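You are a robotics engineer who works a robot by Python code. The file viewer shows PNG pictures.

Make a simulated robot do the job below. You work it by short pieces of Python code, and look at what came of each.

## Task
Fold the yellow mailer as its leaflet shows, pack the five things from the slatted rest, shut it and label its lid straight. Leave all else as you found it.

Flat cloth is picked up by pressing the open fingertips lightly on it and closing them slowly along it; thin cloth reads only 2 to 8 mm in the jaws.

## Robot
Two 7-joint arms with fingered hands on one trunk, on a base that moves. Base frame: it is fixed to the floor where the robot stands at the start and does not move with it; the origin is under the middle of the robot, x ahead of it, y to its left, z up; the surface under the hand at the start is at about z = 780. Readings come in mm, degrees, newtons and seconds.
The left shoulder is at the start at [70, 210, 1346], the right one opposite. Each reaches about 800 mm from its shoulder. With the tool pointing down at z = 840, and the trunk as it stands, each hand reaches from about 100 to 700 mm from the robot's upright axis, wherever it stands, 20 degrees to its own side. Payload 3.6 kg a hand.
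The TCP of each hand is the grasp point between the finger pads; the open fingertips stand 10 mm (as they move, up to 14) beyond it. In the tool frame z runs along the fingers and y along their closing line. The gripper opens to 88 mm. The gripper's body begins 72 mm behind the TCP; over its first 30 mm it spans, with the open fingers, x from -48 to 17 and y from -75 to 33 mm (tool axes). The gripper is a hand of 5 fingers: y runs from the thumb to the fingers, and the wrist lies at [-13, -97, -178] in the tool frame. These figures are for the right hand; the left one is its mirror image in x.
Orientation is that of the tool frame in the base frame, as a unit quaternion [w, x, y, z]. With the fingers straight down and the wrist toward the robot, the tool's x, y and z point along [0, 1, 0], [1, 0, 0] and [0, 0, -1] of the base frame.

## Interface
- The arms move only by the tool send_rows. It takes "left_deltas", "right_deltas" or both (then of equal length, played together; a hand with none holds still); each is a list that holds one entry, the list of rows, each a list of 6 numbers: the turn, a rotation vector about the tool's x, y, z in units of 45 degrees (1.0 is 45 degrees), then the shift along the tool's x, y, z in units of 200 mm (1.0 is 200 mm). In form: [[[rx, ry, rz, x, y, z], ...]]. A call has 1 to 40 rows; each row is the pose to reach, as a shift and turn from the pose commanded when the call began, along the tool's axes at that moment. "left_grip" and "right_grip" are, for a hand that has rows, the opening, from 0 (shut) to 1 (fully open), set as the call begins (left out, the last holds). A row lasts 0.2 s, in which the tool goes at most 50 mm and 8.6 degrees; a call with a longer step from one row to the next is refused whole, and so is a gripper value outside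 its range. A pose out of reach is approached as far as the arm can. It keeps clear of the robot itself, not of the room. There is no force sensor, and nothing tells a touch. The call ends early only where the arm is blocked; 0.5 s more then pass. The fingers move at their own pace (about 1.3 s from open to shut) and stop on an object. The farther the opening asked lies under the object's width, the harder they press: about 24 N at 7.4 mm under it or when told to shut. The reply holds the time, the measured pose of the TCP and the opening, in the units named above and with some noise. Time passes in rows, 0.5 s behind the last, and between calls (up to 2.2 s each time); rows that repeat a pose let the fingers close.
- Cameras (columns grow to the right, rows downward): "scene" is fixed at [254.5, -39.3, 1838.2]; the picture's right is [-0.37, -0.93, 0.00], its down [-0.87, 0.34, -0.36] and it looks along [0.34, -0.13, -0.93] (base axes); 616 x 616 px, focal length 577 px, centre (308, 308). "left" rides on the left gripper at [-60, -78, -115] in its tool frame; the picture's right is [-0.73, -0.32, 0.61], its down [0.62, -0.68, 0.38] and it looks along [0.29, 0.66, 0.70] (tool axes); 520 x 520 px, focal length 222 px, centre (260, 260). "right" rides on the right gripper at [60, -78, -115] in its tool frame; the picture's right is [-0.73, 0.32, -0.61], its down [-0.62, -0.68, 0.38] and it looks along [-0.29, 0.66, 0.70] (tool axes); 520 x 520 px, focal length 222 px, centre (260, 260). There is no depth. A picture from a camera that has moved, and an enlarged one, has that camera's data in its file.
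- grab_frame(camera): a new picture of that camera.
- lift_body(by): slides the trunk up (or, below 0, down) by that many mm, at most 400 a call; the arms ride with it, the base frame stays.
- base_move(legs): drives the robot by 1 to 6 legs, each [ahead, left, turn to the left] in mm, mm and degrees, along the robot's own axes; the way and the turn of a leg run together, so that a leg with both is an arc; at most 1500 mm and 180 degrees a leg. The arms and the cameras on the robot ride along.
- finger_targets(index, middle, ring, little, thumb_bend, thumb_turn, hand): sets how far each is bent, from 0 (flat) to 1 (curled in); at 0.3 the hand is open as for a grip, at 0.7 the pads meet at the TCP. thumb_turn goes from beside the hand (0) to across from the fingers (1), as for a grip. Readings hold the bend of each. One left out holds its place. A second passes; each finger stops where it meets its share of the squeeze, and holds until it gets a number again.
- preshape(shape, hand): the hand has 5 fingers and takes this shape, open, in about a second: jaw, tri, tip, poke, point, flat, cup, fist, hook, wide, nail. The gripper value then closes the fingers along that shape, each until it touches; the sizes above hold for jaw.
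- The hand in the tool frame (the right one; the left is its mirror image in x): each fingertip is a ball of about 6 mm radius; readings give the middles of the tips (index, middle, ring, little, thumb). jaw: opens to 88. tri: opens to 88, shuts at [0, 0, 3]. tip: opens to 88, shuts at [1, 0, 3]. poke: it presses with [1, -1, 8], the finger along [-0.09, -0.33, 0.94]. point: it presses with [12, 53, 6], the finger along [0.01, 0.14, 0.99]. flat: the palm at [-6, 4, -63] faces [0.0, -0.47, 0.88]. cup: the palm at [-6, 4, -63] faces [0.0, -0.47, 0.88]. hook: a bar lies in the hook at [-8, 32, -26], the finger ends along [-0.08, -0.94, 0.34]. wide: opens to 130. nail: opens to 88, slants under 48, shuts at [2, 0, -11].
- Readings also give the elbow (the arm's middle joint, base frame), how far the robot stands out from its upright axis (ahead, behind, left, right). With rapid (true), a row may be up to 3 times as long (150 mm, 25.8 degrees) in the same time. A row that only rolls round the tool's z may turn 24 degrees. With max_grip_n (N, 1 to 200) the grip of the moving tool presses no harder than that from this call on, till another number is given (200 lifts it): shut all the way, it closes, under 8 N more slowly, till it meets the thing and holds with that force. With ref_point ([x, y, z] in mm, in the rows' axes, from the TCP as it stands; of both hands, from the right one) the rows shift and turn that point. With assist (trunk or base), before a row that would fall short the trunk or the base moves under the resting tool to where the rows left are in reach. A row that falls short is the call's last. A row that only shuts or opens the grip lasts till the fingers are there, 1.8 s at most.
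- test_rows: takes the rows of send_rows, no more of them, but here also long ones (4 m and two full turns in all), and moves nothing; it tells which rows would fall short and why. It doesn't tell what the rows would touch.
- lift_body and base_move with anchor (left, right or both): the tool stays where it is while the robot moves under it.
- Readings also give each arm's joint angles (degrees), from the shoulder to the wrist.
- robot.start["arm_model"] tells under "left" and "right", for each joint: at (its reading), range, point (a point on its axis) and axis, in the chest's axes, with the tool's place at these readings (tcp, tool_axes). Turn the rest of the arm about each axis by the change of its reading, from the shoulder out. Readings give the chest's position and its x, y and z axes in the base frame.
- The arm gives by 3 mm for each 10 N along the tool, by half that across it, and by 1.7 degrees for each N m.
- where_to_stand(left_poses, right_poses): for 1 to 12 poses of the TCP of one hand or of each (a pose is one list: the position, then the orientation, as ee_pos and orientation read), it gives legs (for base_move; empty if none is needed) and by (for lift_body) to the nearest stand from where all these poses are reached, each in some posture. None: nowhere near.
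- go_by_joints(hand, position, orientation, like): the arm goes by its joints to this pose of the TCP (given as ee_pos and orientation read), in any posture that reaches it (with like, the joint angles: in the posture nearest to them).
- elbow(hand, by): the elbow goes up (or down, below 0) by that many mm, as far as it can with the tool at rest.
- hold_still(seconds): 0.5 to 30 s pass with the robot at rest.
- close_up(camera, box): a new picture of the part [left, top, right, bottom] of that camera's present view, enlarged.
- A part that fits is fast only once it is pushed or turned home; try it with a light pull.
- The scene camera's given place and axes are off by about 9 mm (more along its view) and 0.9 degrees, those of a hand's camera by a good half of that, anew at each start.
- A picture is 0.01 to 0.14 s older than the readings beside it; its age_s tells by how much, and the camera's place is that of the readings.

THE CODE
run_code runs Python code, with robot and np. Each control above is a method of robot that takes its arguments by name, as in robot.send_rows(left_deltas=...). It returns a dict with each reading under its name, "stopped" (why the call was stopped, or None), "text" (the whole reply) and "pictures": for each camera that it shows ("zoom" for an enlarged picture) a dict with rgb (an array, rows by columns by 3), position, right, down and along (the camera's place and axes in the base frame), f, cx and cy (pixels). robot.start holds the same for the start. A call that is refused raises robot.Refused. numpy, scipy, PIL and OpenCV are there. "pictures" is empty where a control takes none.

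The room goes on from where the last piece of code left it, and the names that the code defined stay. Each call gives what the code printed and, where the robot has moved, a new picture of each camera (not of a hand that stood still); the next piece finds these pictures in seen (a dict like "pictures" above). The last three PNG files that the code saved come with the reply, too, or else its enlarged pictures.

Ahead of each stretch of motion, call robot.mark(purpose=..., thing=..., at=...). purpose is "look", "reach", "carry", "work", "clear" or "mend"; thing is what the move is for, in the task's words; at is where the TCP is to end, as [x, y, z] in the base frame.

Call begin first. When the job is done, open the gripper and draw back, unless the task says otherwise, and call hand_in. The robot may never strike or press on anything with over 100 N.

Request:
begin()

```text
The code runs in /workdir/runs/start0.
time: 0.0
left_ee_pos: [499.4, 273.7, 917.8]
left_orientation: [0.0, 0.707, 0.707, 0.0]
left_width: 87.7
left_shape: jaw
left_bend: [0.3, 0.3, 0.3, 0.3, 0.3, 0.97]
left_fingertips: [[-5.2, 49.3, 1.4], [8.8, 50.1, 2.7], [23.3, 49.2, 0.3], [36.5, 48.1, -16.2], [-0.7, -49.9, 0.7]]
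left_joint angles: [2.2, 15.1, 0.8, 102.6, 13.9, -67.5, 2.7]
left_elbow: [112.7, 292.0, 1052.5]
right_ee_pos: [500.0, -132.3, 991.0]
right_orientation: [-0.002, 0.708, 0.707, 0.0]
right_width: 87.7
right_shape: jaw
right_bend: [0.3, 0.3, 0.3, 0.3, 0.3, 0.97]
right_fingertips: [[4.9, 48.4, 1.8], [-8.6, 49.2, 2.5], [-23.3, 49.7, -0.1], [-35.9, 48.3, -16.4], [-0.2, -49.9, 0.8]]
right_joint angles: [49.6, 43.2, -75.0, 112.6, 23.4, -74.4, 71.5]
right_elbow: [259.4, -399.6, 1195.1]
trunk travel left (down, up): [-882.0, 58.0]
robot x, y, heading: [-1.2, -1.2, -0.3]
stands out: [564.0, 267.0, 347.0, 468.0]
chest position: [3.0, -0.2, 1345.8]
chest axes: [[1.0, 0.0, -0.0023], [0.0, 1.0, 0.0], [0.0023, 0.0, 1.0]]
at 0 s; pictures: scene, right, left
```

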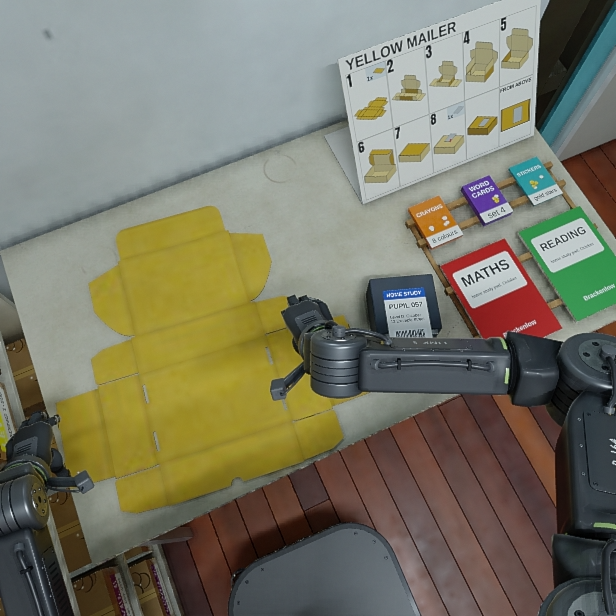

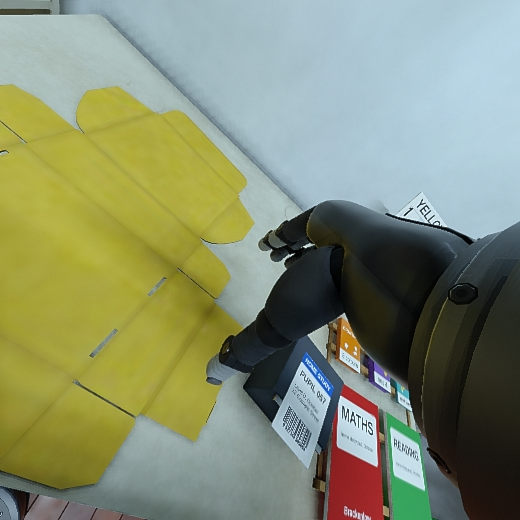

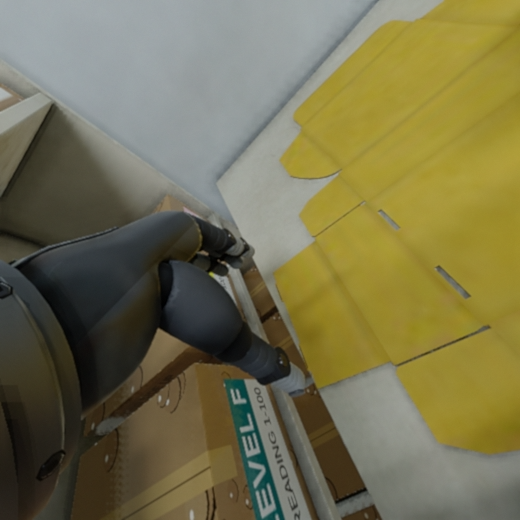

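```python
from PIL import Image
import json
print(robot.start.keys())
print(robot.start['arm_model'])
for k,v in robot.start['pictures'].items():
    print(k,{a:(b if a!='rgb' else b.shape) for a,b in v.items()})
r=robot.close_up(camera='scene',box=[335,0,545,210])
Image.fromarray(r['pictures']['zoom']['rgb']).save('a.png')
print(r['text'])
print({a:(b if a!='rgb' else b.shape) for a,b in r['pictures']['zoom'].items()})
```

```text
dict_keys(['stopped', 'text', 'time', 'left_ee_pos', 'left_orientation', 'left_width', 'left_shape', 'left_bend', 'left_fingertips', 'left_joint angles', 'left_elbow', 'right_ee_pos', 'right_orientation', 'right_width', 'right_shape', 'right_bend', 'right_fingertips', 'right_joint angles', 'right_elbow', 'trunk travel left (down, up)', 'robot x, y, heading', 'stands out', 'chest position', 'chest axes', 'pictures', 'arm_model'])
{'left': {'at': [2.17, 15.07, 0.84, 102.61, 13.88, -67.52, 2.67], 'range': [[-66.0, 170.0], [-23.0, 147.0], [-147.0, 147.0], [2.0, 144.0], [-164.0, 164.0], [-81.0, 81.0], [-172.0, 172.0]], 'point': [[66.9, 142.4, 0.3], [66.9, 210.3, 0.3], [70.5, 234.3, -88.5], [107.9, 290.5, -294.4], [205.4, 294.0, -297.9], [396.8, 285.4, -247.7], [430.1, 285.4, -291.5]], 'axis': [[0.0, -1.0, 0.0], [0.9992, 0.0, 0.0402], [-0.0388, -0.2599, 0.9648], [0.025, -0.9655, -0.2591], [-0.9664, 0.043, -0.2535], [-0.0371, -0.9989, -0.028], [-0.6047, 0.0001, 0.7965]], 'slides': [False, False, False, False, False, False, False], 'tcp': [494.3, 272.8, -425.2], 'tool_axes': [[0.0, 1.0, -0.0001], [1.0, 0.0, 0.0036], [0.0036, -0.0001, -1.0]]}, 'right': {'at': [49.62, 43.19, -74.97, 112.65, 23.44, -74.41, 71.54], 'range': [[-66.0, 170.0], [-23.0, 147.0], [-147.0, 147.0], [2.0, 144.0], [-164.0, 164.0], [-81.0, 81.0], [-172.0, 172.0]], 'point': [[66.9, -142.3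, 0.3], [66.9, -210.2, 0.3], [118.2, -273.2, -43.0], [257.2, -399.7, -150.9], [317.5, -325.1, -168.9], [397.9, -144.2, -174.9], [431.2, -144.3, -218.7]], 'axis': [[0.0, -1.0, 0.0], [-0.6461, 0.0, -0.7633], [0.5565, -0.6845, -0.471], [0.4885, -0.189, 0.8518], [0.406, 0.9134, -0.0302], [0.7555, -0.3168, 0.5735], [0.6044, -0.0008, -0.7967]], 'slides': [False, False, False, False, False, False, False], 'tcp': [495.4, -131.8, -352.4], 'tool_axes': [[0.0007, 1.0, -0.0005], [1.0, -0.0007, 0.0033], [0.0033, -0.0005, -1.0]]}}
scene {'position': array([ 254.5,  -39.3, 1838.2]), 'right': array([-0.3692, -0.9294,  0.    ]), 'down': array([-0.8667,  0.3443, -0.3609]), 'along': array([ 0.3354, -0.1333, -0.9326]), 'f': 577.3, 'cx': 308.0, 'cy': 308.0, 'age_s': 0.03, 'rgb': (616, 616, 3)}
right {'position': array([ 420.8,  -72.2, 1106.4]), 'right': array([ 0.3232, -0.7261,  0.6068]), 'down': array([-0.6817, -0.6235, -0.3829]), 'along': array([ 0.6564, -0.2899, -0.6964]), 'f': 222.5, 'cx': 260.0, 'cy': 260.0, 'age_s': 0.042, 'rgb': (520, 520, 3)}
left {'position': array([ 419.8,  211.1, 1033.1]), 'right': array([-0.3244, -0.7257, -0.6068]), 'down': array([-0.6815,  0.6241, -0.3821]), 'along': array([ 0.656 ,  0.2896, -0.697 ]), 'f': 222.5, 'cx': 260.0, 'cy': 260.0, 'age_s': 0.023, 'rgb': (520, 520, 3)}
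2.93 times; it has an f, cx and cy of its own
{'position': array([ 254.5,  -39.3, 1838.2]), 'right': array([-0.3692, -0.9294,  0.    ]), 'down': array([-0.8667,  0.3443, -0.3609]), 'along': array([ 0.3354, -0.1333, -0.9326]), 'f': 1693.4, 'cx': -79.2, 'cy': 903.5, 'age_s': 0.03, 'rgb': (616, 616, 3)}
at 0 s; pictures: a.png
```

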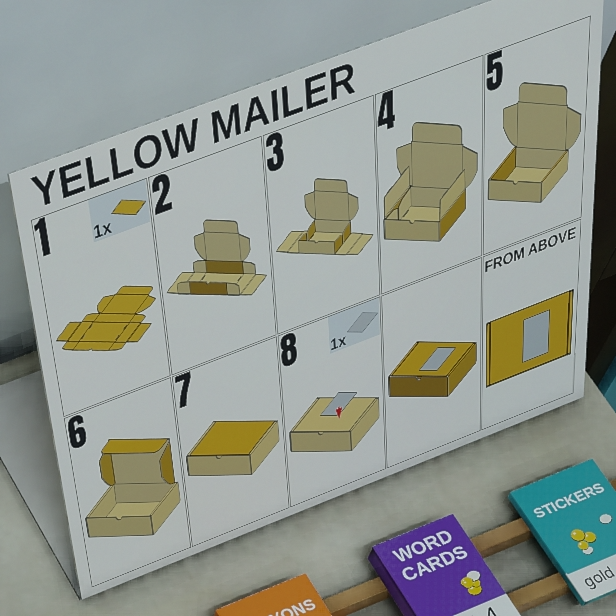

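```python
def zoom(cam,box,name=None):
    r=robot.close_up(camera=cam,box=list(box))
    z=r['pictures']['zoom']
    if name: Image.fromarray(z['rgb']).save(name)
    return z
def montage(zs,name,cols=2):
    ims=[z['rgb'] if isinstance(z,dict) else z for z in zs]
    h=max(i.shape[0] for i in ims); w=max(i.shape[1] for i in ims)
    rows=(len(ims)+cols-1)//cols
    M=np.zeros((rows*h,cols*w,3),np.uint8)
    for k,i in enumerate(ims):
        M[(k//cols)*h:(k//cols)*h+i.shape[0],(k%cols)*w:(k%cols)*w+i.shape[1]]=i
    Image.fromarray(M).save(name)
montage([zoom('scene',b) for b in [(345,55,415,125),(385,50,455,120),(420,40,490,110),(460,20,540,100)]],'a.png')
montage([zoom('scene',b) for b in [(355,125,435,205),(425,95,490,160),(460,80,540,160),(485,85,540,140)]],'b.png')
```

```text
at 0 s; pictures: a.png, b.png
```

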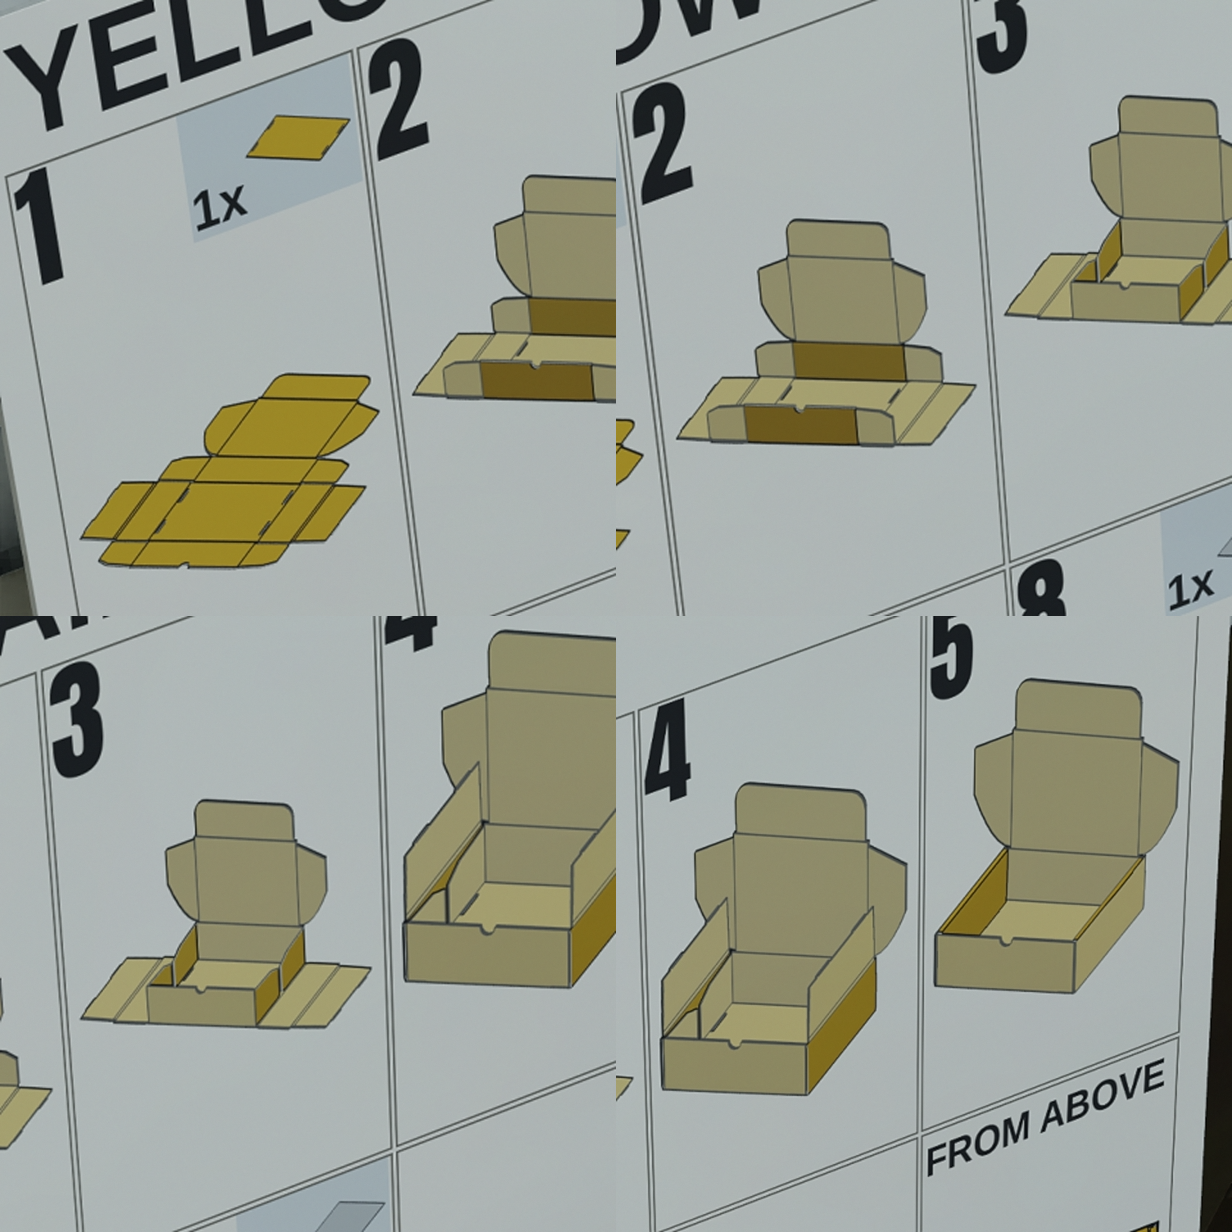

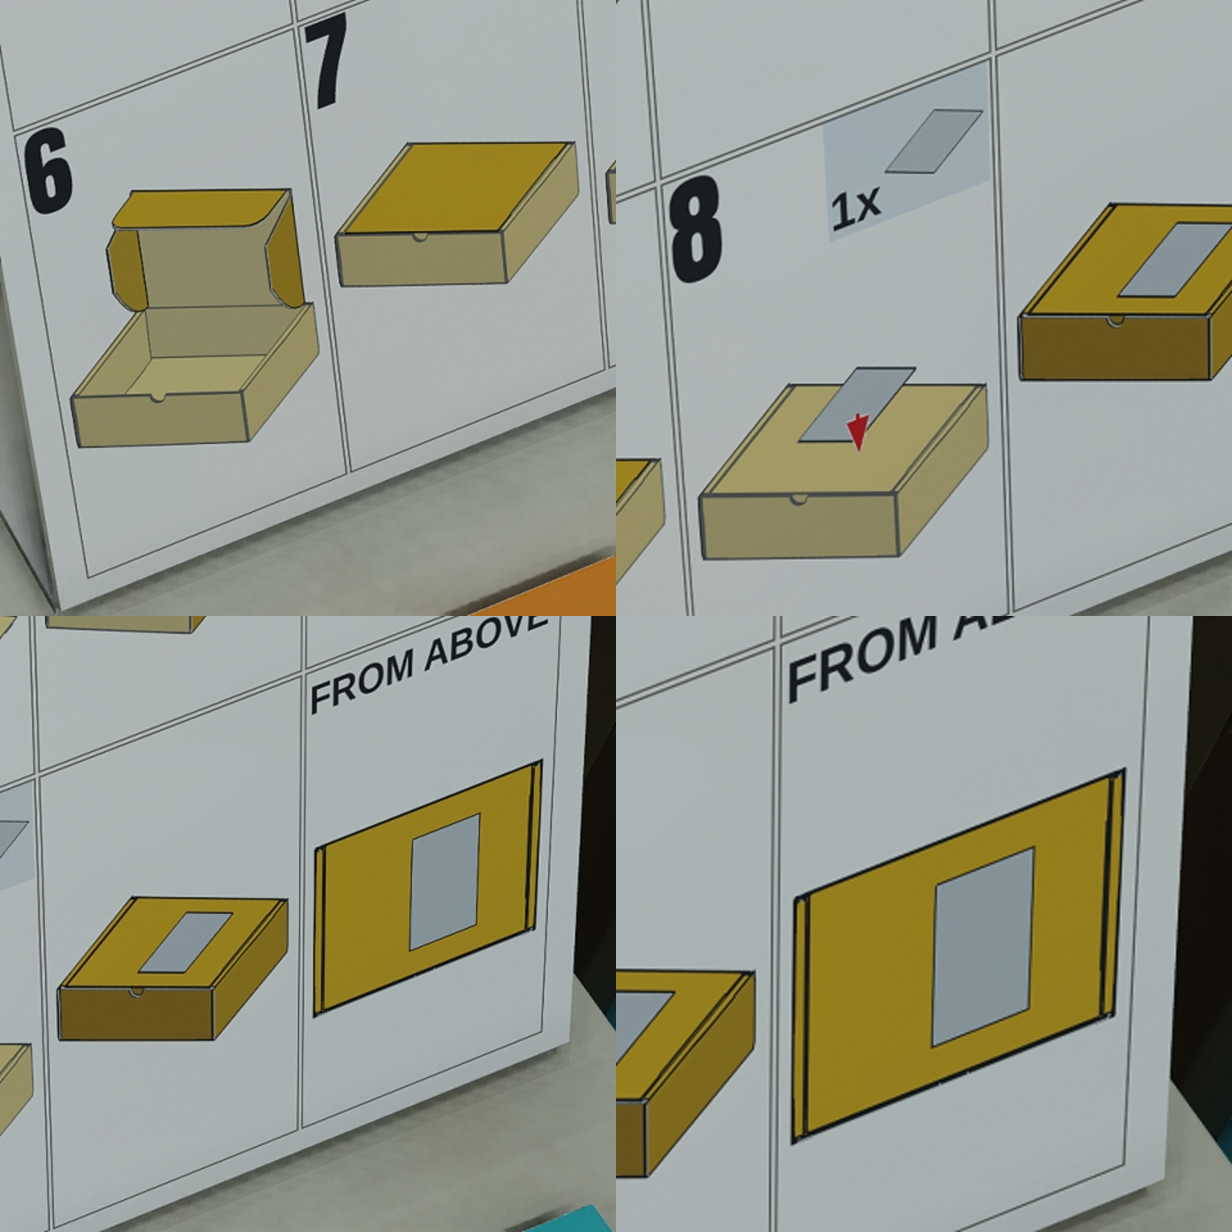

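```python
import cv2
def ray(p,u,v):
    d=np.array(p['along'])+np.array(p['right'])*(u-p['cx'])/p['f']+np.array(p['down'])*(v-p['cy'])/p['f']
    return np.array(p['position'],float),d/np.linalg.norm(d)
def onz(p,u,v,z):
    o,d=ray(p,u,v); return o+d*(z-o[2])/d[2]
def proj(p,X):
    X=np.asarray(X,float)-np.array(p['position'])
    w=X@np.array(p['along'])
    return np.stack([p['cx']+p['f']*(X@np.array(p['right']))/w,p['cy']+p['f']*(X@np.array(p['down']))/w],-1)
def ortho(ps,x0,x1,y0,y1,z,s=2.0,grid=50,name=None):
    # picture up = +x, picture left = +y
    if isinstance(ps,dict): ps=[ps]
    H=int((x1-x0)*s);W=int((y1-y0)*s)
    xs=x1-(np.arange(H)+.5)/s; ys=y1-(np.arange(W)+.5)/s
    X=np.stack(list(np.meshgrid(xs,ys,indexing='ij'))+[np.full((H,W),z)],-1)
    out=np.zeros((H,W,3),np.uint8)
    for p in ps:
        uv=(proj(p,X)-0.5).astype(np.float32)
        w=(X-np.array(p['position']))@np.array(p['along'])
        im=cv2.remap(p['rgb'],uv[...,0],uv[...,1],cv2.INTER_CUBIC,borderMode=cv2.BORDER_REPLICATE)
        h_,w_=p['rgb'].shape[:2]
        m=(uv[...,0]>=0)&(uv[...,0]<=w_-1)&(uv[...,1]>=0)&(uv[...,1]<=h_-1)&(w>0)
        out[m]=im[m]
    if grid:
        ov=out.copy()
        for x in range(int(np.ceil(x0/grid))*grid,int(x1)+1,grid):
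            r=int((x1-x)*s); cv2.line(ov,(0,r),(W,r),(255,0,255),1)
        for y in range(int(np.ceil(y0/grid))*grid,int(y1)+1,grid):
            c=int((y1-y)*s); cv2.line(ov,(c,0),(c,H),(255,0,255),1)
        out=cv2.addWeighted(out,.75,ov,.25,0)
        for x in range(int(np.ceil(x0/grid))*grid,int(x1)+1,grid):
            r=int((x1-x)*s); cv2.putText(out,str(x),(2,r-2),0,.45,(255,0,0),1)
        for y in range(int(np.ceil(y0/grid))*grid,int(y1)+1,grid):
            c=int((y1-y)*s); cv2.putText(out,str(y),(c+2,12),0,.45,(255,0,0),1)
    if name: Image.fromarray(out).save(name)
    return out
def tiles(cam,box,n):
    l,t,r,b=box; zs=[]
    w=(r-l)/n;h=(b-t)/n
    for i in range(n):
        for j in range(n):
            zs.append(zoom(cam,(max(0,l+i*w-2),max(0,t+j*h-2),min(616 if cam=='scene' else 520,l+(i+1)*w+2),min(616 if cam=='scene' else 520,t+(j+1)*h+2))))
    return zs
S0=tiles('scene',(0,0,616,616),4)
ortho(S0,280,980,-330,330,780,2.0,name='a.png')
ortho(S0,280,980,-850,-190,780,2.0,name='b.png');
```

```text
at 0 s; pictures: a.png, b.png
```

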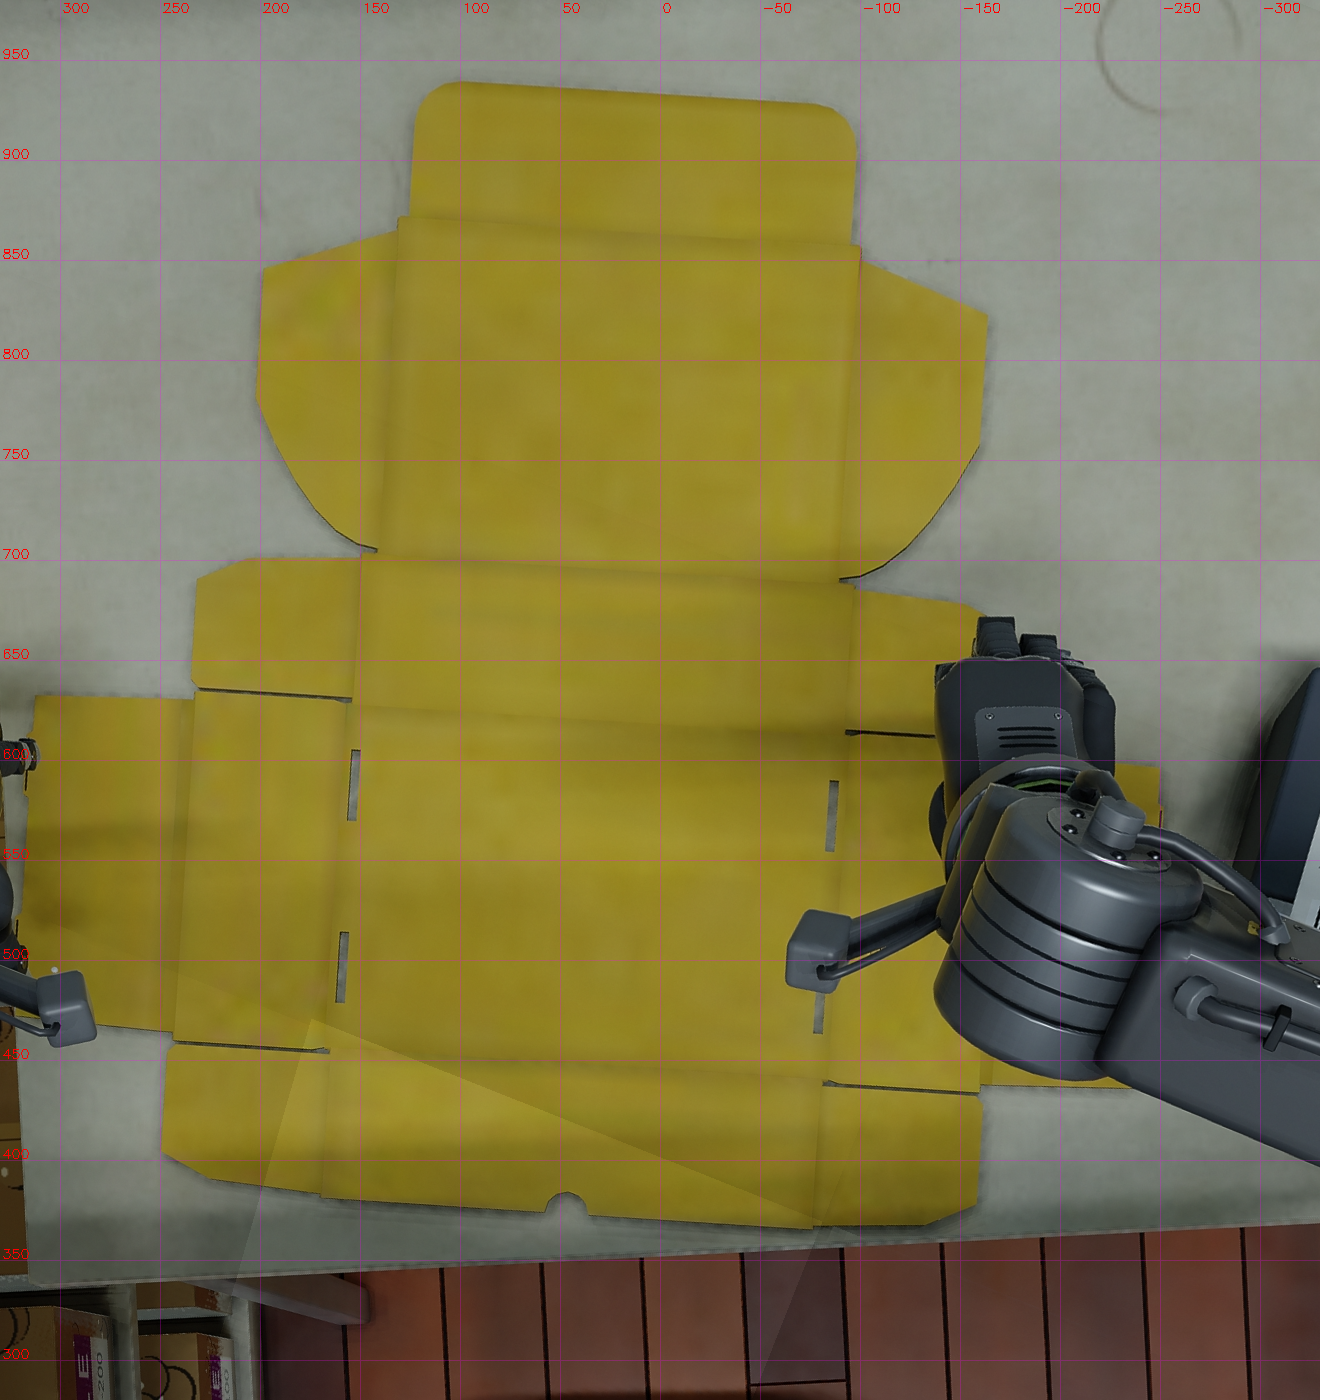

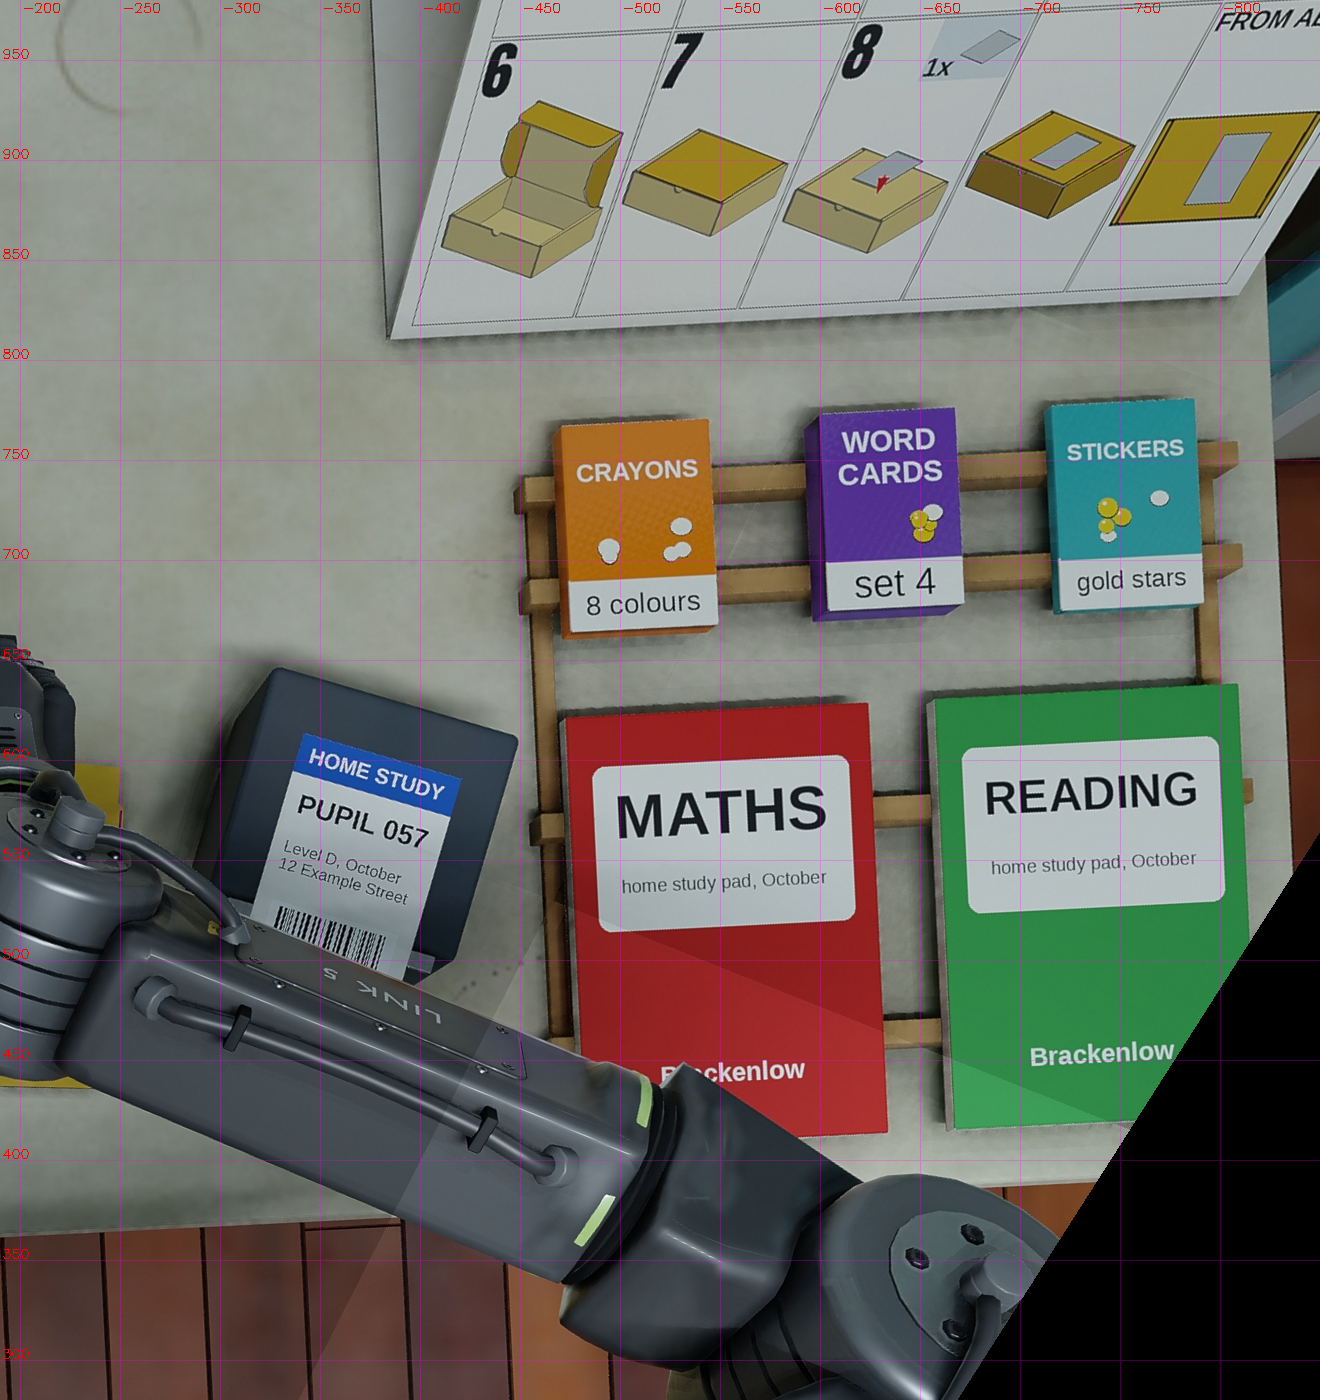

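```python
L0=tiles('left',(0,0,520,520),4); R0=tiles('right',(0,0,520,520),4)
montage([zoom('left',(260,0,520,260)),zoom('left',(260,200,520,460)),zoom('right',(0,60,260,320)),zoom('right',(0,260,260,520))],'a.png')
ortho(L0,280,980,-330,380,780,1.6,name='b.png')
ortho(R0,280,980,-330,380,780,1.6,name='c.png');
```

```text
at 0 s; pictures: a.png, b.png, c.png
```

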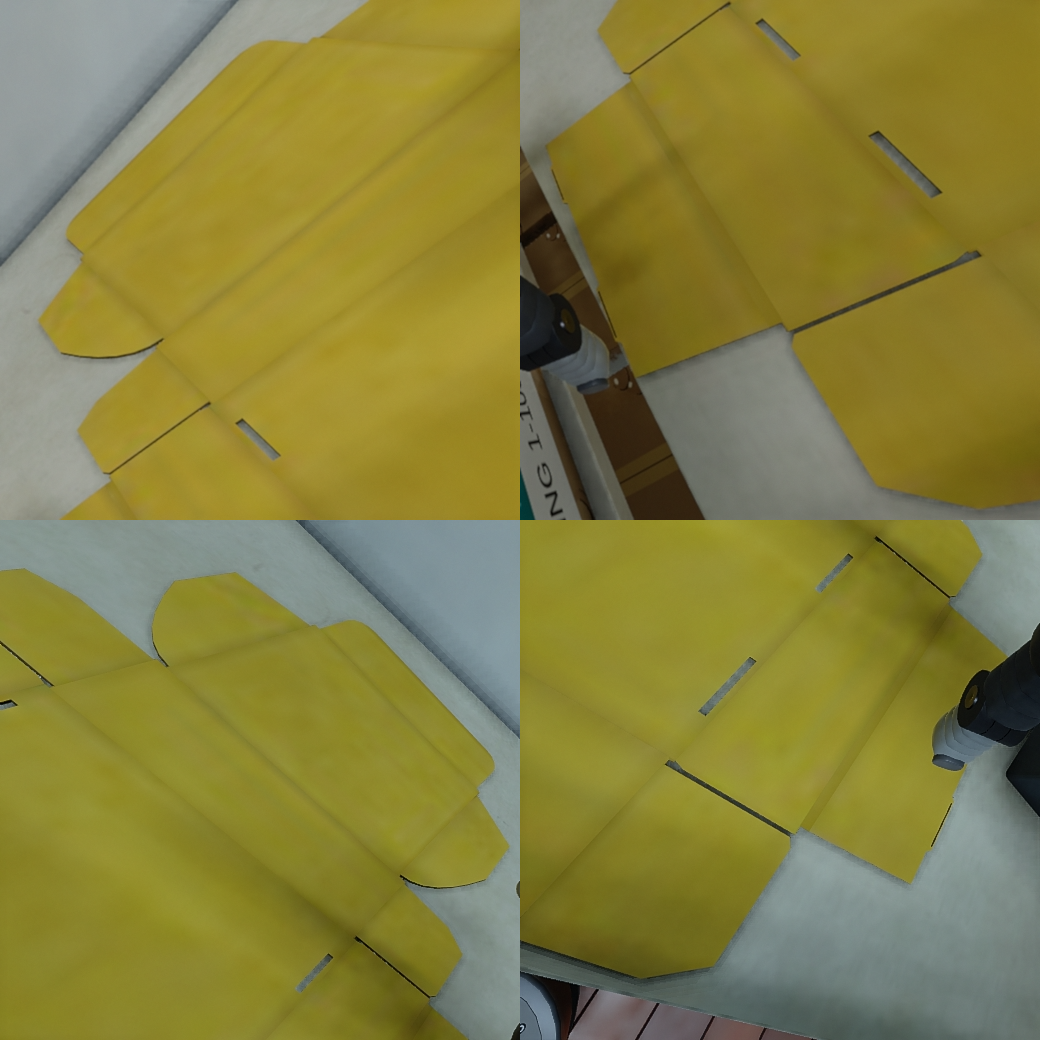

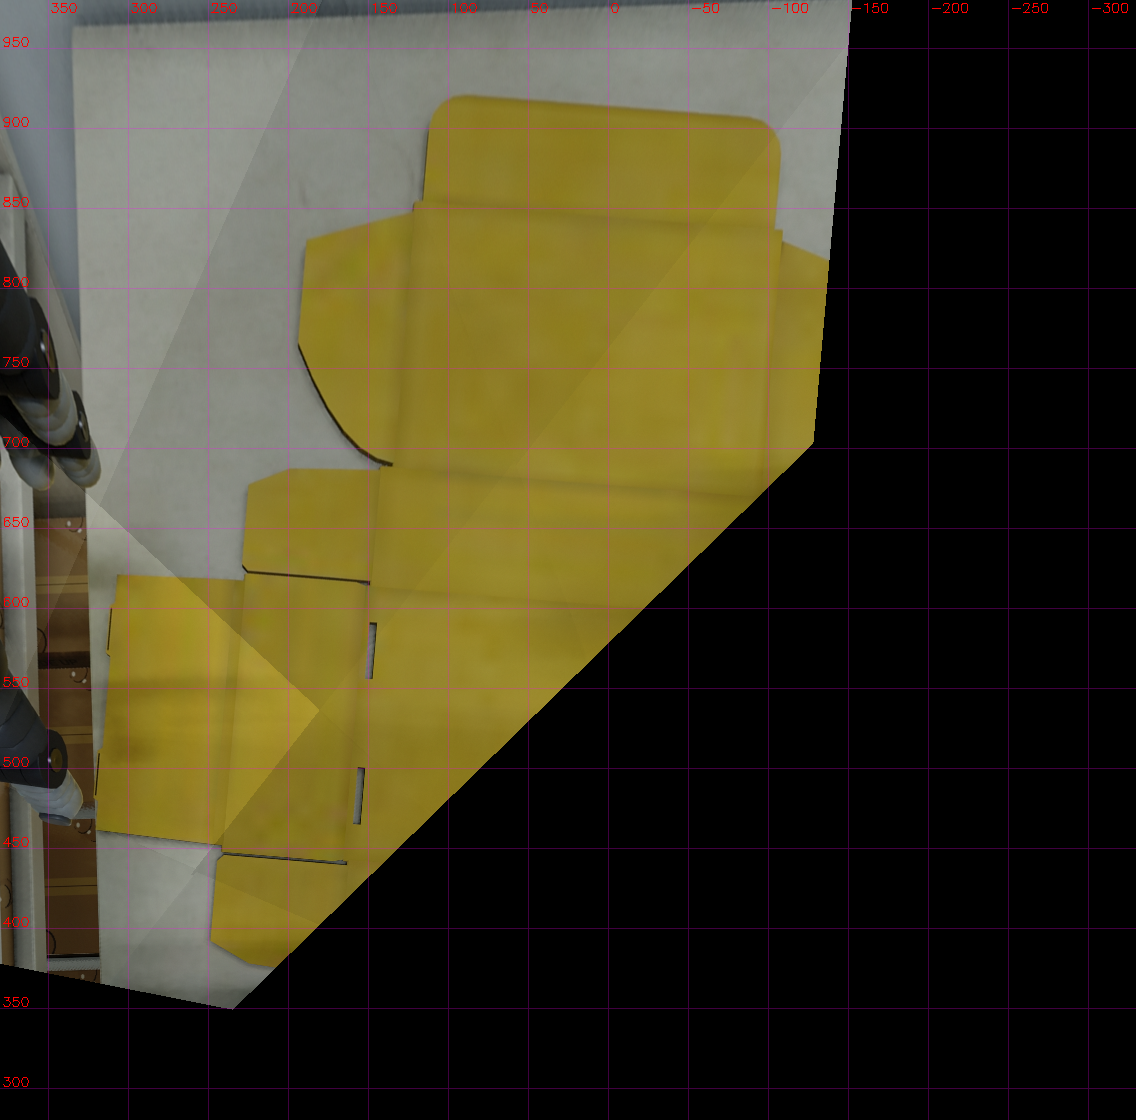

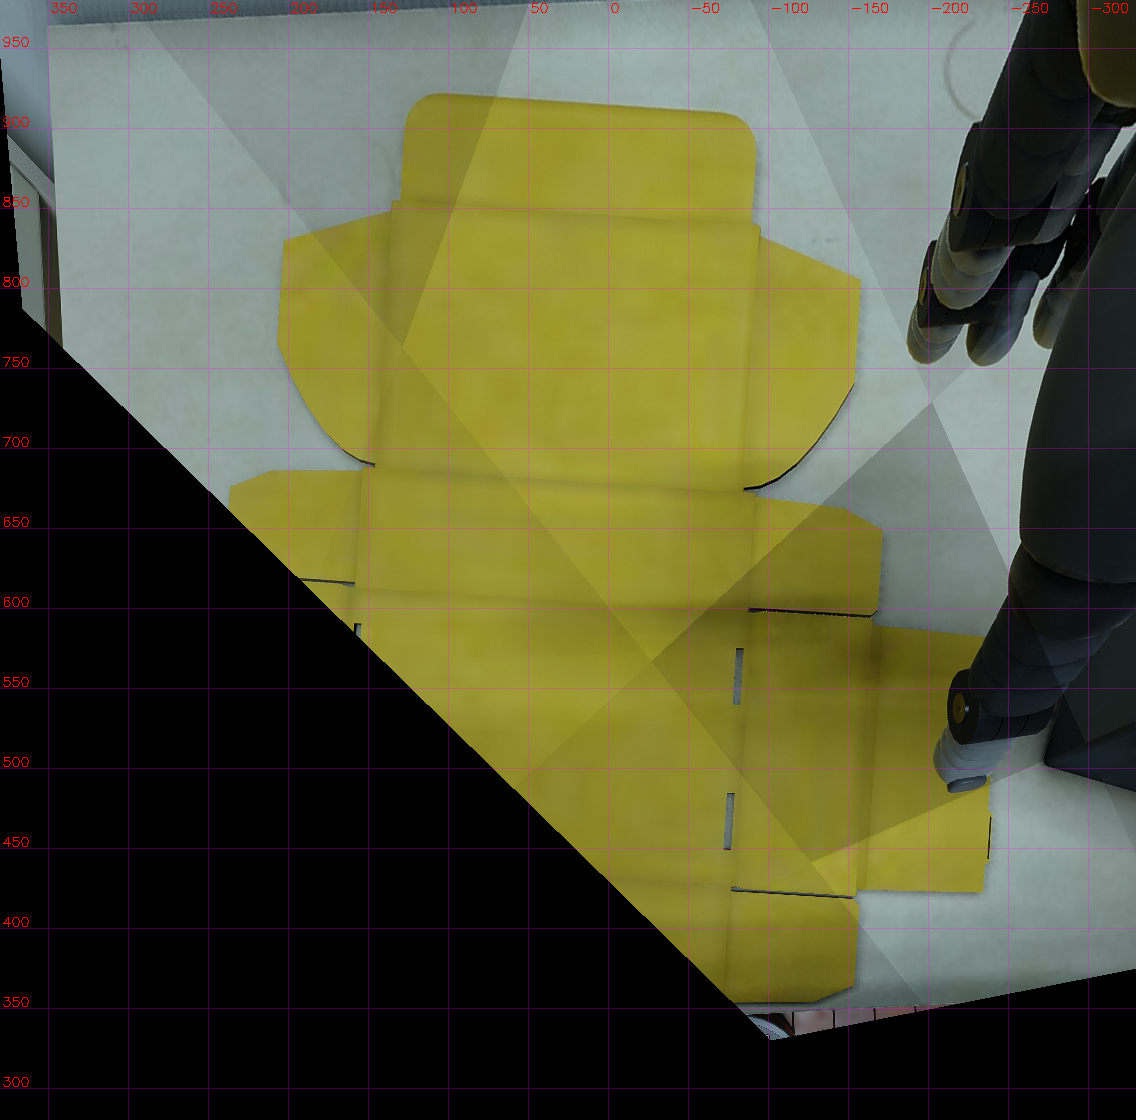

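```python
montage([zoom('right',(190,320,280,410)),zoom('right',(245,200,335,290)),zoom('left',(235,325,325,415)),zoom('left',(180,205,270,295))],'a.png')
montage([zoom('scene',(260,280,400,420)),zoom('scene',(0,390,130,520)),zoom('right',(230,320,400,490)),zoom('scene',(0,400,216,616))],'b.png')
```

```text
at 0 s; pictures: a.png, b.png
```

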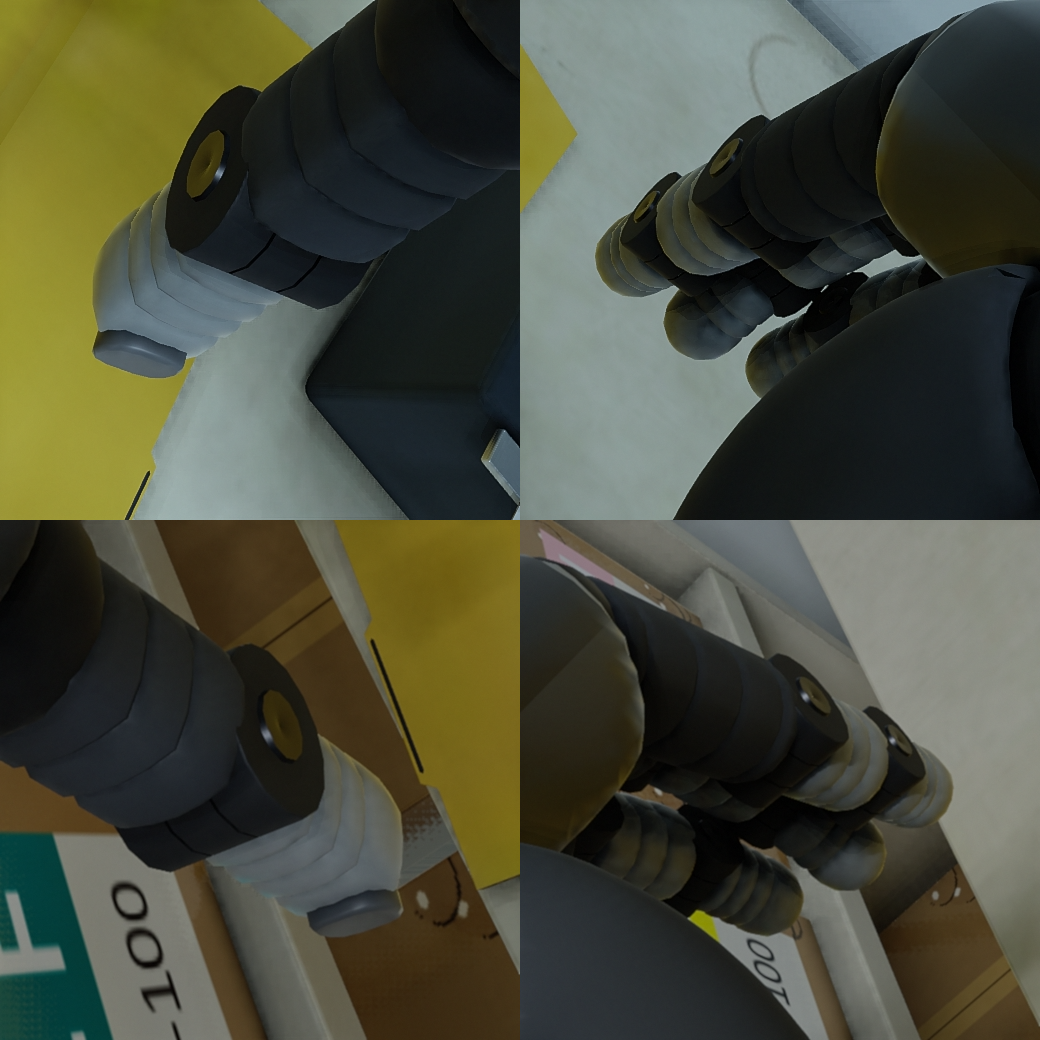

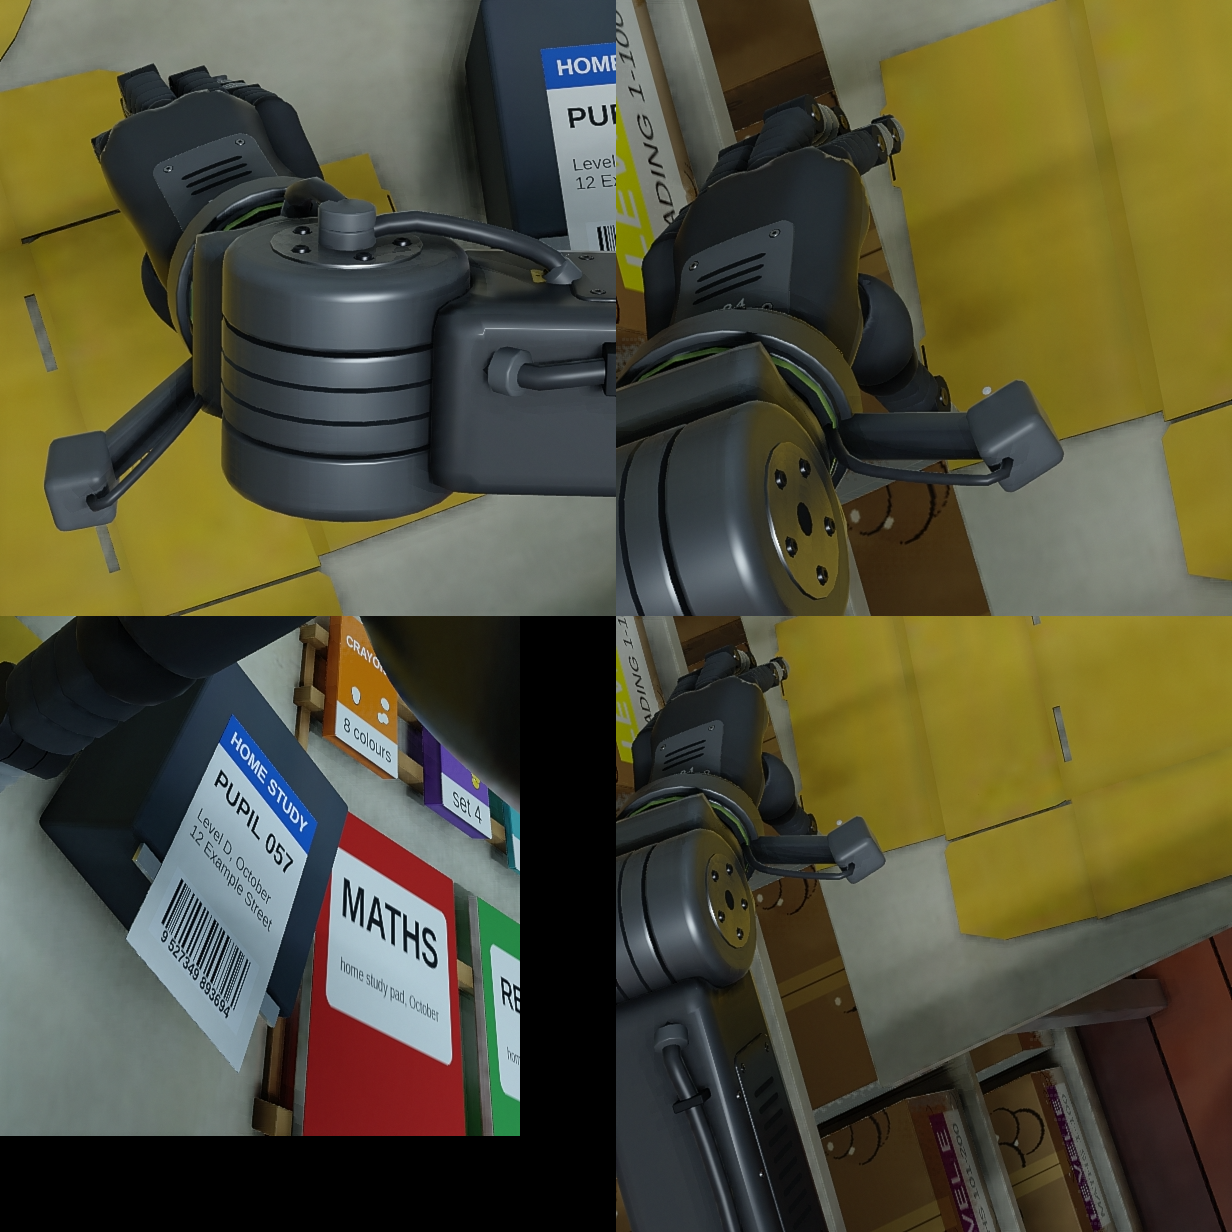

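```python
from scipy.spatial.transform import Rotation as Rot, Slerp
from scipy.optimize import least_squares
from scipy.ndimage import gaussian_filter
np.set_printoptions(precision=1,suppress=True,linewidth=160)
def yel(im):
    im=im.astype(float); 
    s=(np.minimum(im[...,0],im[...,1])-im[...,2])/(im[...,:2].mean(-1)+25)
    return np.clip((s-0.15)/0.4,0,1).astype(np.float32)
def patch(ps,x,y,h,z=780,s=4):
    return ortho(ps,x-h,x+h,y-h,y+h,z,s,grid=0)
def match(psA,xa,ya,psB,xb,yb,h=9,m=7,z=780,s=4):
    A=yel(patch(psA,xa,ya,h,z,s)); B=yel(patch(psB,xb,yb,h+m,z,s))
    R=cv2.matchTemplate(B,A,cv2.TM_CCOEFF_NORMED)
    _,mx,_,(c,r)=cv2.minMaxLoc(R)
    return xb-(r/s-m),yb-(c/s-m),mx
sp=lambda c,r:(980-r/2,330-c/2)
lp=lambda c,r:(980-r/1.6,380-c/1.6)
F={ 'slotLb1':(sp(356,750),lp(373,623),None),'slotLb0':(sp(351.5,820),lp(369,678),None),
 'slotLf1':(sp(344,932),lp(361,768),None),'slotLf0':(sp(340,1002),lp(357,824),None),
 'slotRb1':(sp(834.5,781),None,lp(740,648)),'slotRb0':(sp(830,851),None,lp(736,704)),'slotRf0':(sp(818,1033),None,lp(727,849)),
 'flapL':(sp(263,269),lp(307,240),lp(284,241)),'flapR':(sp(987,315),None,lp(861,280)),
 'inLb':(sp(36,695),lp(118,575),None),'earLb':(sp(197,579),lp(248,485),lp(230,487)),
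 'earLf':(sp(162,1151),lp(211,941),None),'earRf':(sp(976,1204),None,lp(853,986)),
 'lidL':(sp(405,220),lp(418,205),lp(396,204)),'lidR':(sp(856,246),lp(778,231),lp(756,226)),
 'tuckL':(sp(428,93),lp(440,106),lp(415,104)),'tuckR':(sp(846,116),lp(770,130),lp(746,124)),
 'notchL':(sp(377,551),lp(392,465),lp(375,465)),'notchR':(sp(840,580),None,lp(745,490)),
 'slitLf':(sp(329,1051),lp(347,863),None),'slitRf':(sp(823,1083),None,lp(731,888)),
 'slitLb':(sp(352,700),lp(370,582),lp(355,583)),'slitRb':(sp(846,732),None,lp(749,610)),
 'slitLf2':(sp(173,1040),lp(221,850),None),'slitRf2':(sp(980,1092),None,lp(856,896)),'slitLb2':(sp(196,692),lp(245,572),None)}
P0=robot.start['pictures']
OBS=[]  # name, cam, origin, dir, Rtool(for hand cams)
def qR(q): return Rot.from_quat([q[1],q[2],q[3],q[0]]).as_matrix()
def Rq(R):
    q=Rot.from_matrix(R).as_quat(); return [float(q[3]),float(q[0]),float(q[1]),float(q[2])]
def addobs(name,cam,p,X,w=1.0):
    o=np.array(p['position'],float); Rc=np.stack([p['right'],p['down'],p['along']],1)
    d=Rc.T@(np.array(X,float)-o); OBS.append((name,cam,o,Rc,d[:2]/d[2],w))
for n,(a,l,r) in F.items():
    addobs(n,'scene',P0['scene'],[a[0],a[1],780])
    out=[n,np.array(a)]
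    for cam,b,ps in(('left',l,L0),('right',r,R0)):
        if b is None: continue
        x,y,mx=match(S0,*a,ps,*b); out+= [cam,np.array([x,y]),round(mx,2)]
        if mx>0.7 and np.hypot(x-b[0],y-b[1])<4: addobs(n,cam,P0[cam],[x,y,780])
        else: out.append('X')
    print(*out)
CAL={c:np.zeros(6) for c in('scene','left','right')}
def bundle(flat=None,fixed={},verbose=True):
    names=sorted({o[0] for o in OBS if sum(1 for q in OBS if q[0]==o[0])>1 or o[0] in fixed or (flat and o[0] in flat)})
    idx={n:i for i,n in enumerate(names)}
    X0=[]
    for n in names:
        if n in fixed: X0.append(fixed[n]); continue
        A=np.zeros((3,3));b=np.zeros(3)
        for o in OBS:
            if o[0]==n:
                d=o[3]@np.r_[o[4],1]; d/=np.linalg.norm(d); M=np.eye(3)-np.outer(d,d); A+=M;b+=M@o[2]
        A[2,2]+=1e-3;b[2]+=.78
        X0.append(np.linalg.solve(A,b))
    cams=['scene','left','right']
    def f(v):
        c={k:v[6*i:6*i+6] for i,k in enumerate(cams)}; zt=v[18]; X=v[19:].reshape(-1,3); res=[]
        dR={k:Rot.from_rotvec(np.radians(c[k][3:])).as_matrix() for k in cams}
        for n,cam,o,Rc,uv,w in OBS:
            if n not in idx: continue
            d=(Rc@dR[cam]).T@(X[idx[n]]-(o+Rc@c[cam][:3]))
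            sg=0.0005 if cam=='scene' else 0.0018
            res+=list(w*(d[:2]/d[2]-uv)/sg)
        for k in cams:
            m=1 if k=='scene' else .55
            res+=list(c[k][:3]/(m*np.array([5,5,9.])))+list(c[k][3:]/(m*.55))
        res.append((zt-781.5)/6)
        for n in names:
            if flat and n in flat: res.append((X[idx[n],2]-zt)/.3)
            if n in fixed: res+=list((X[idx[n]]-fixed[n])/1.0)
        return np.array(res)
    v0=np.r_[np.concatenate([CAL[k] for k in cams]),781.5,np.array(X0).ravel()]
    s=least_squares(f,v0,loss='soft_l1')
    for i,k in enumerate(cams): CAL[k]=s.x[6*i:6*i+6].copy()
    cov=np.linalg.pinv(s.jac.T@s.jac)
    if verbose:
        for k in cams: print(k,np.array2string(CAL[k],precision=2))
        print('zt',s.x[18],'+-',np.sqrt(cov[18,18]),'rms',np.sqrt(np.mean(s.fun**2)))
    return {n:s.x[19+3*i:22+3*i] for n,i in idx.items()},s.x[18]
PT,zt=bundle()
for n in PT: print(n,PT[n])
```

```text
slotLb1 [605. 152.] left [590.6 147.4] 0.97
slotLb0 [570.  154.2] left [556.  150.1] 0.98
slotLf1 [514. 158.] left [500.5 154.9] 0.98
slotLf0 [479. 160.] left [465.5 157.4] 0.98
slotRb1 [589.5 -87.2] right [574.8 -82.5] 0.99
slotRb0 [554.5 -85. ] right [539.8 -80.2] 0.99
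slotRf0 [463.5 -79. ] right [449.4 -74.6] 0.99
flapL [845.5 198.5] left [829.5 188.6] 1.0 right [829.1 203. ] 1.0
flapR [ 822.5 -163.5] right [ 805.  -157.6] 1.0
inLb [632.5 312. ] left [620.9 306.2] 1.0
earLb [690.5 231.5] left [676.9 224.8] 1.0 right [675.4 236.2] 1.0
earLf [404.5 249. ] left [392.1 247.9] 1.0
earRf [ 378. -158.] right [ 364.5 -153.6] 0.99
lidL [870.  127.5] left [852.4 118. ] 0.99 right [853.  131.8] 1.0
lidR [857. -98.] left [ 835.9 -106.5] 0.99 right [839.  -92.5] 1.0
tuckL [933.5 116. ] left [914.5 105.2] 0.99 right [916.  120.4] 1.0
tuckR [922. -93.] left [ 900.5 -103. ] 1.0 right [903.2 -87.5] 1.0
notchL [704.5 141.5] left [689.1 135.5] 0.9 right [688.9 145.6] 0.98
notchR [690. -90.] right [674.5 -84.9] 0.98
slitLf [454.5 165.5] left [441.1 163.6] 0.95
slitRf [438.5 -81.5] right [425.  -77.1] 0.94
slitLb [630. 154.] left [615.8 148.5] 0.94 right [614.9 157.9] 0.97
slitRb [614. -93.] right [599.  -88.1] 0.96
slitLf2 [460.  243.5] left [448.  241.4] 0.99
slitRf2 [ 434. -160.] right [ 420.5 -155.2] 0.98
slitLb2 [634. 232.] left [621.  226.6] 0.97
scene [ 0.06  0.3   4.87 -0.72  0.19  0.25]
left [-0.68  0.86  0.65 -0.23 -0.44 -0.44]
right [ 1.16  0.34  0.27 -0.26  0.31  0.18]
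zt 781.5 +- 5.999999999999967 rms 0.27990125904396485
earLb [675.4 229.  783.2]
earLf [393.3 248.6 783.8]
earRf [ 364.9 -154.8  782.6]
flapL [827.1 195.  783.6]
flapR [ 802.4 -161.8  783.3]
inLb [619.  309.2 783. ]
lidL [851.1 124.8 783.1]
lidR [836.5 -97.5 783.2]
notchL [689.3 140.3 782. ]
notchR [672.7 -88.7 783.6]
slitLb [615.7 152.8 782.4]
slitLb2 [620.1 230.2 782.6]
slitLf [442.6 165.8 781.5]
slitLf2 [448.4 243.  782.4]
slitRb [598.2 -91.4 783. ]
slitRf [425.6 -79.3 780. ]
slitRf2 [ 420.5 -157.2  781.3]
slotLb0 [556.6 153.7 782. ]
slotLb1 [591.2 151.2 781.8]
slotLf0 [466.7 160.  782.3]
slotLf1 [501.4 157.8 782. ]
slotRb0 [540.2 -83.2 781. ]
slotRb1 [574.  -85.6 783.3]
slotRf0 [449.7 -76.9 783.6]
tuckL [912.9 113.  783.5]
tuckR [899.8 -92.9 783.8]
at 0 s; pictures: none, as the robot has not moved
```

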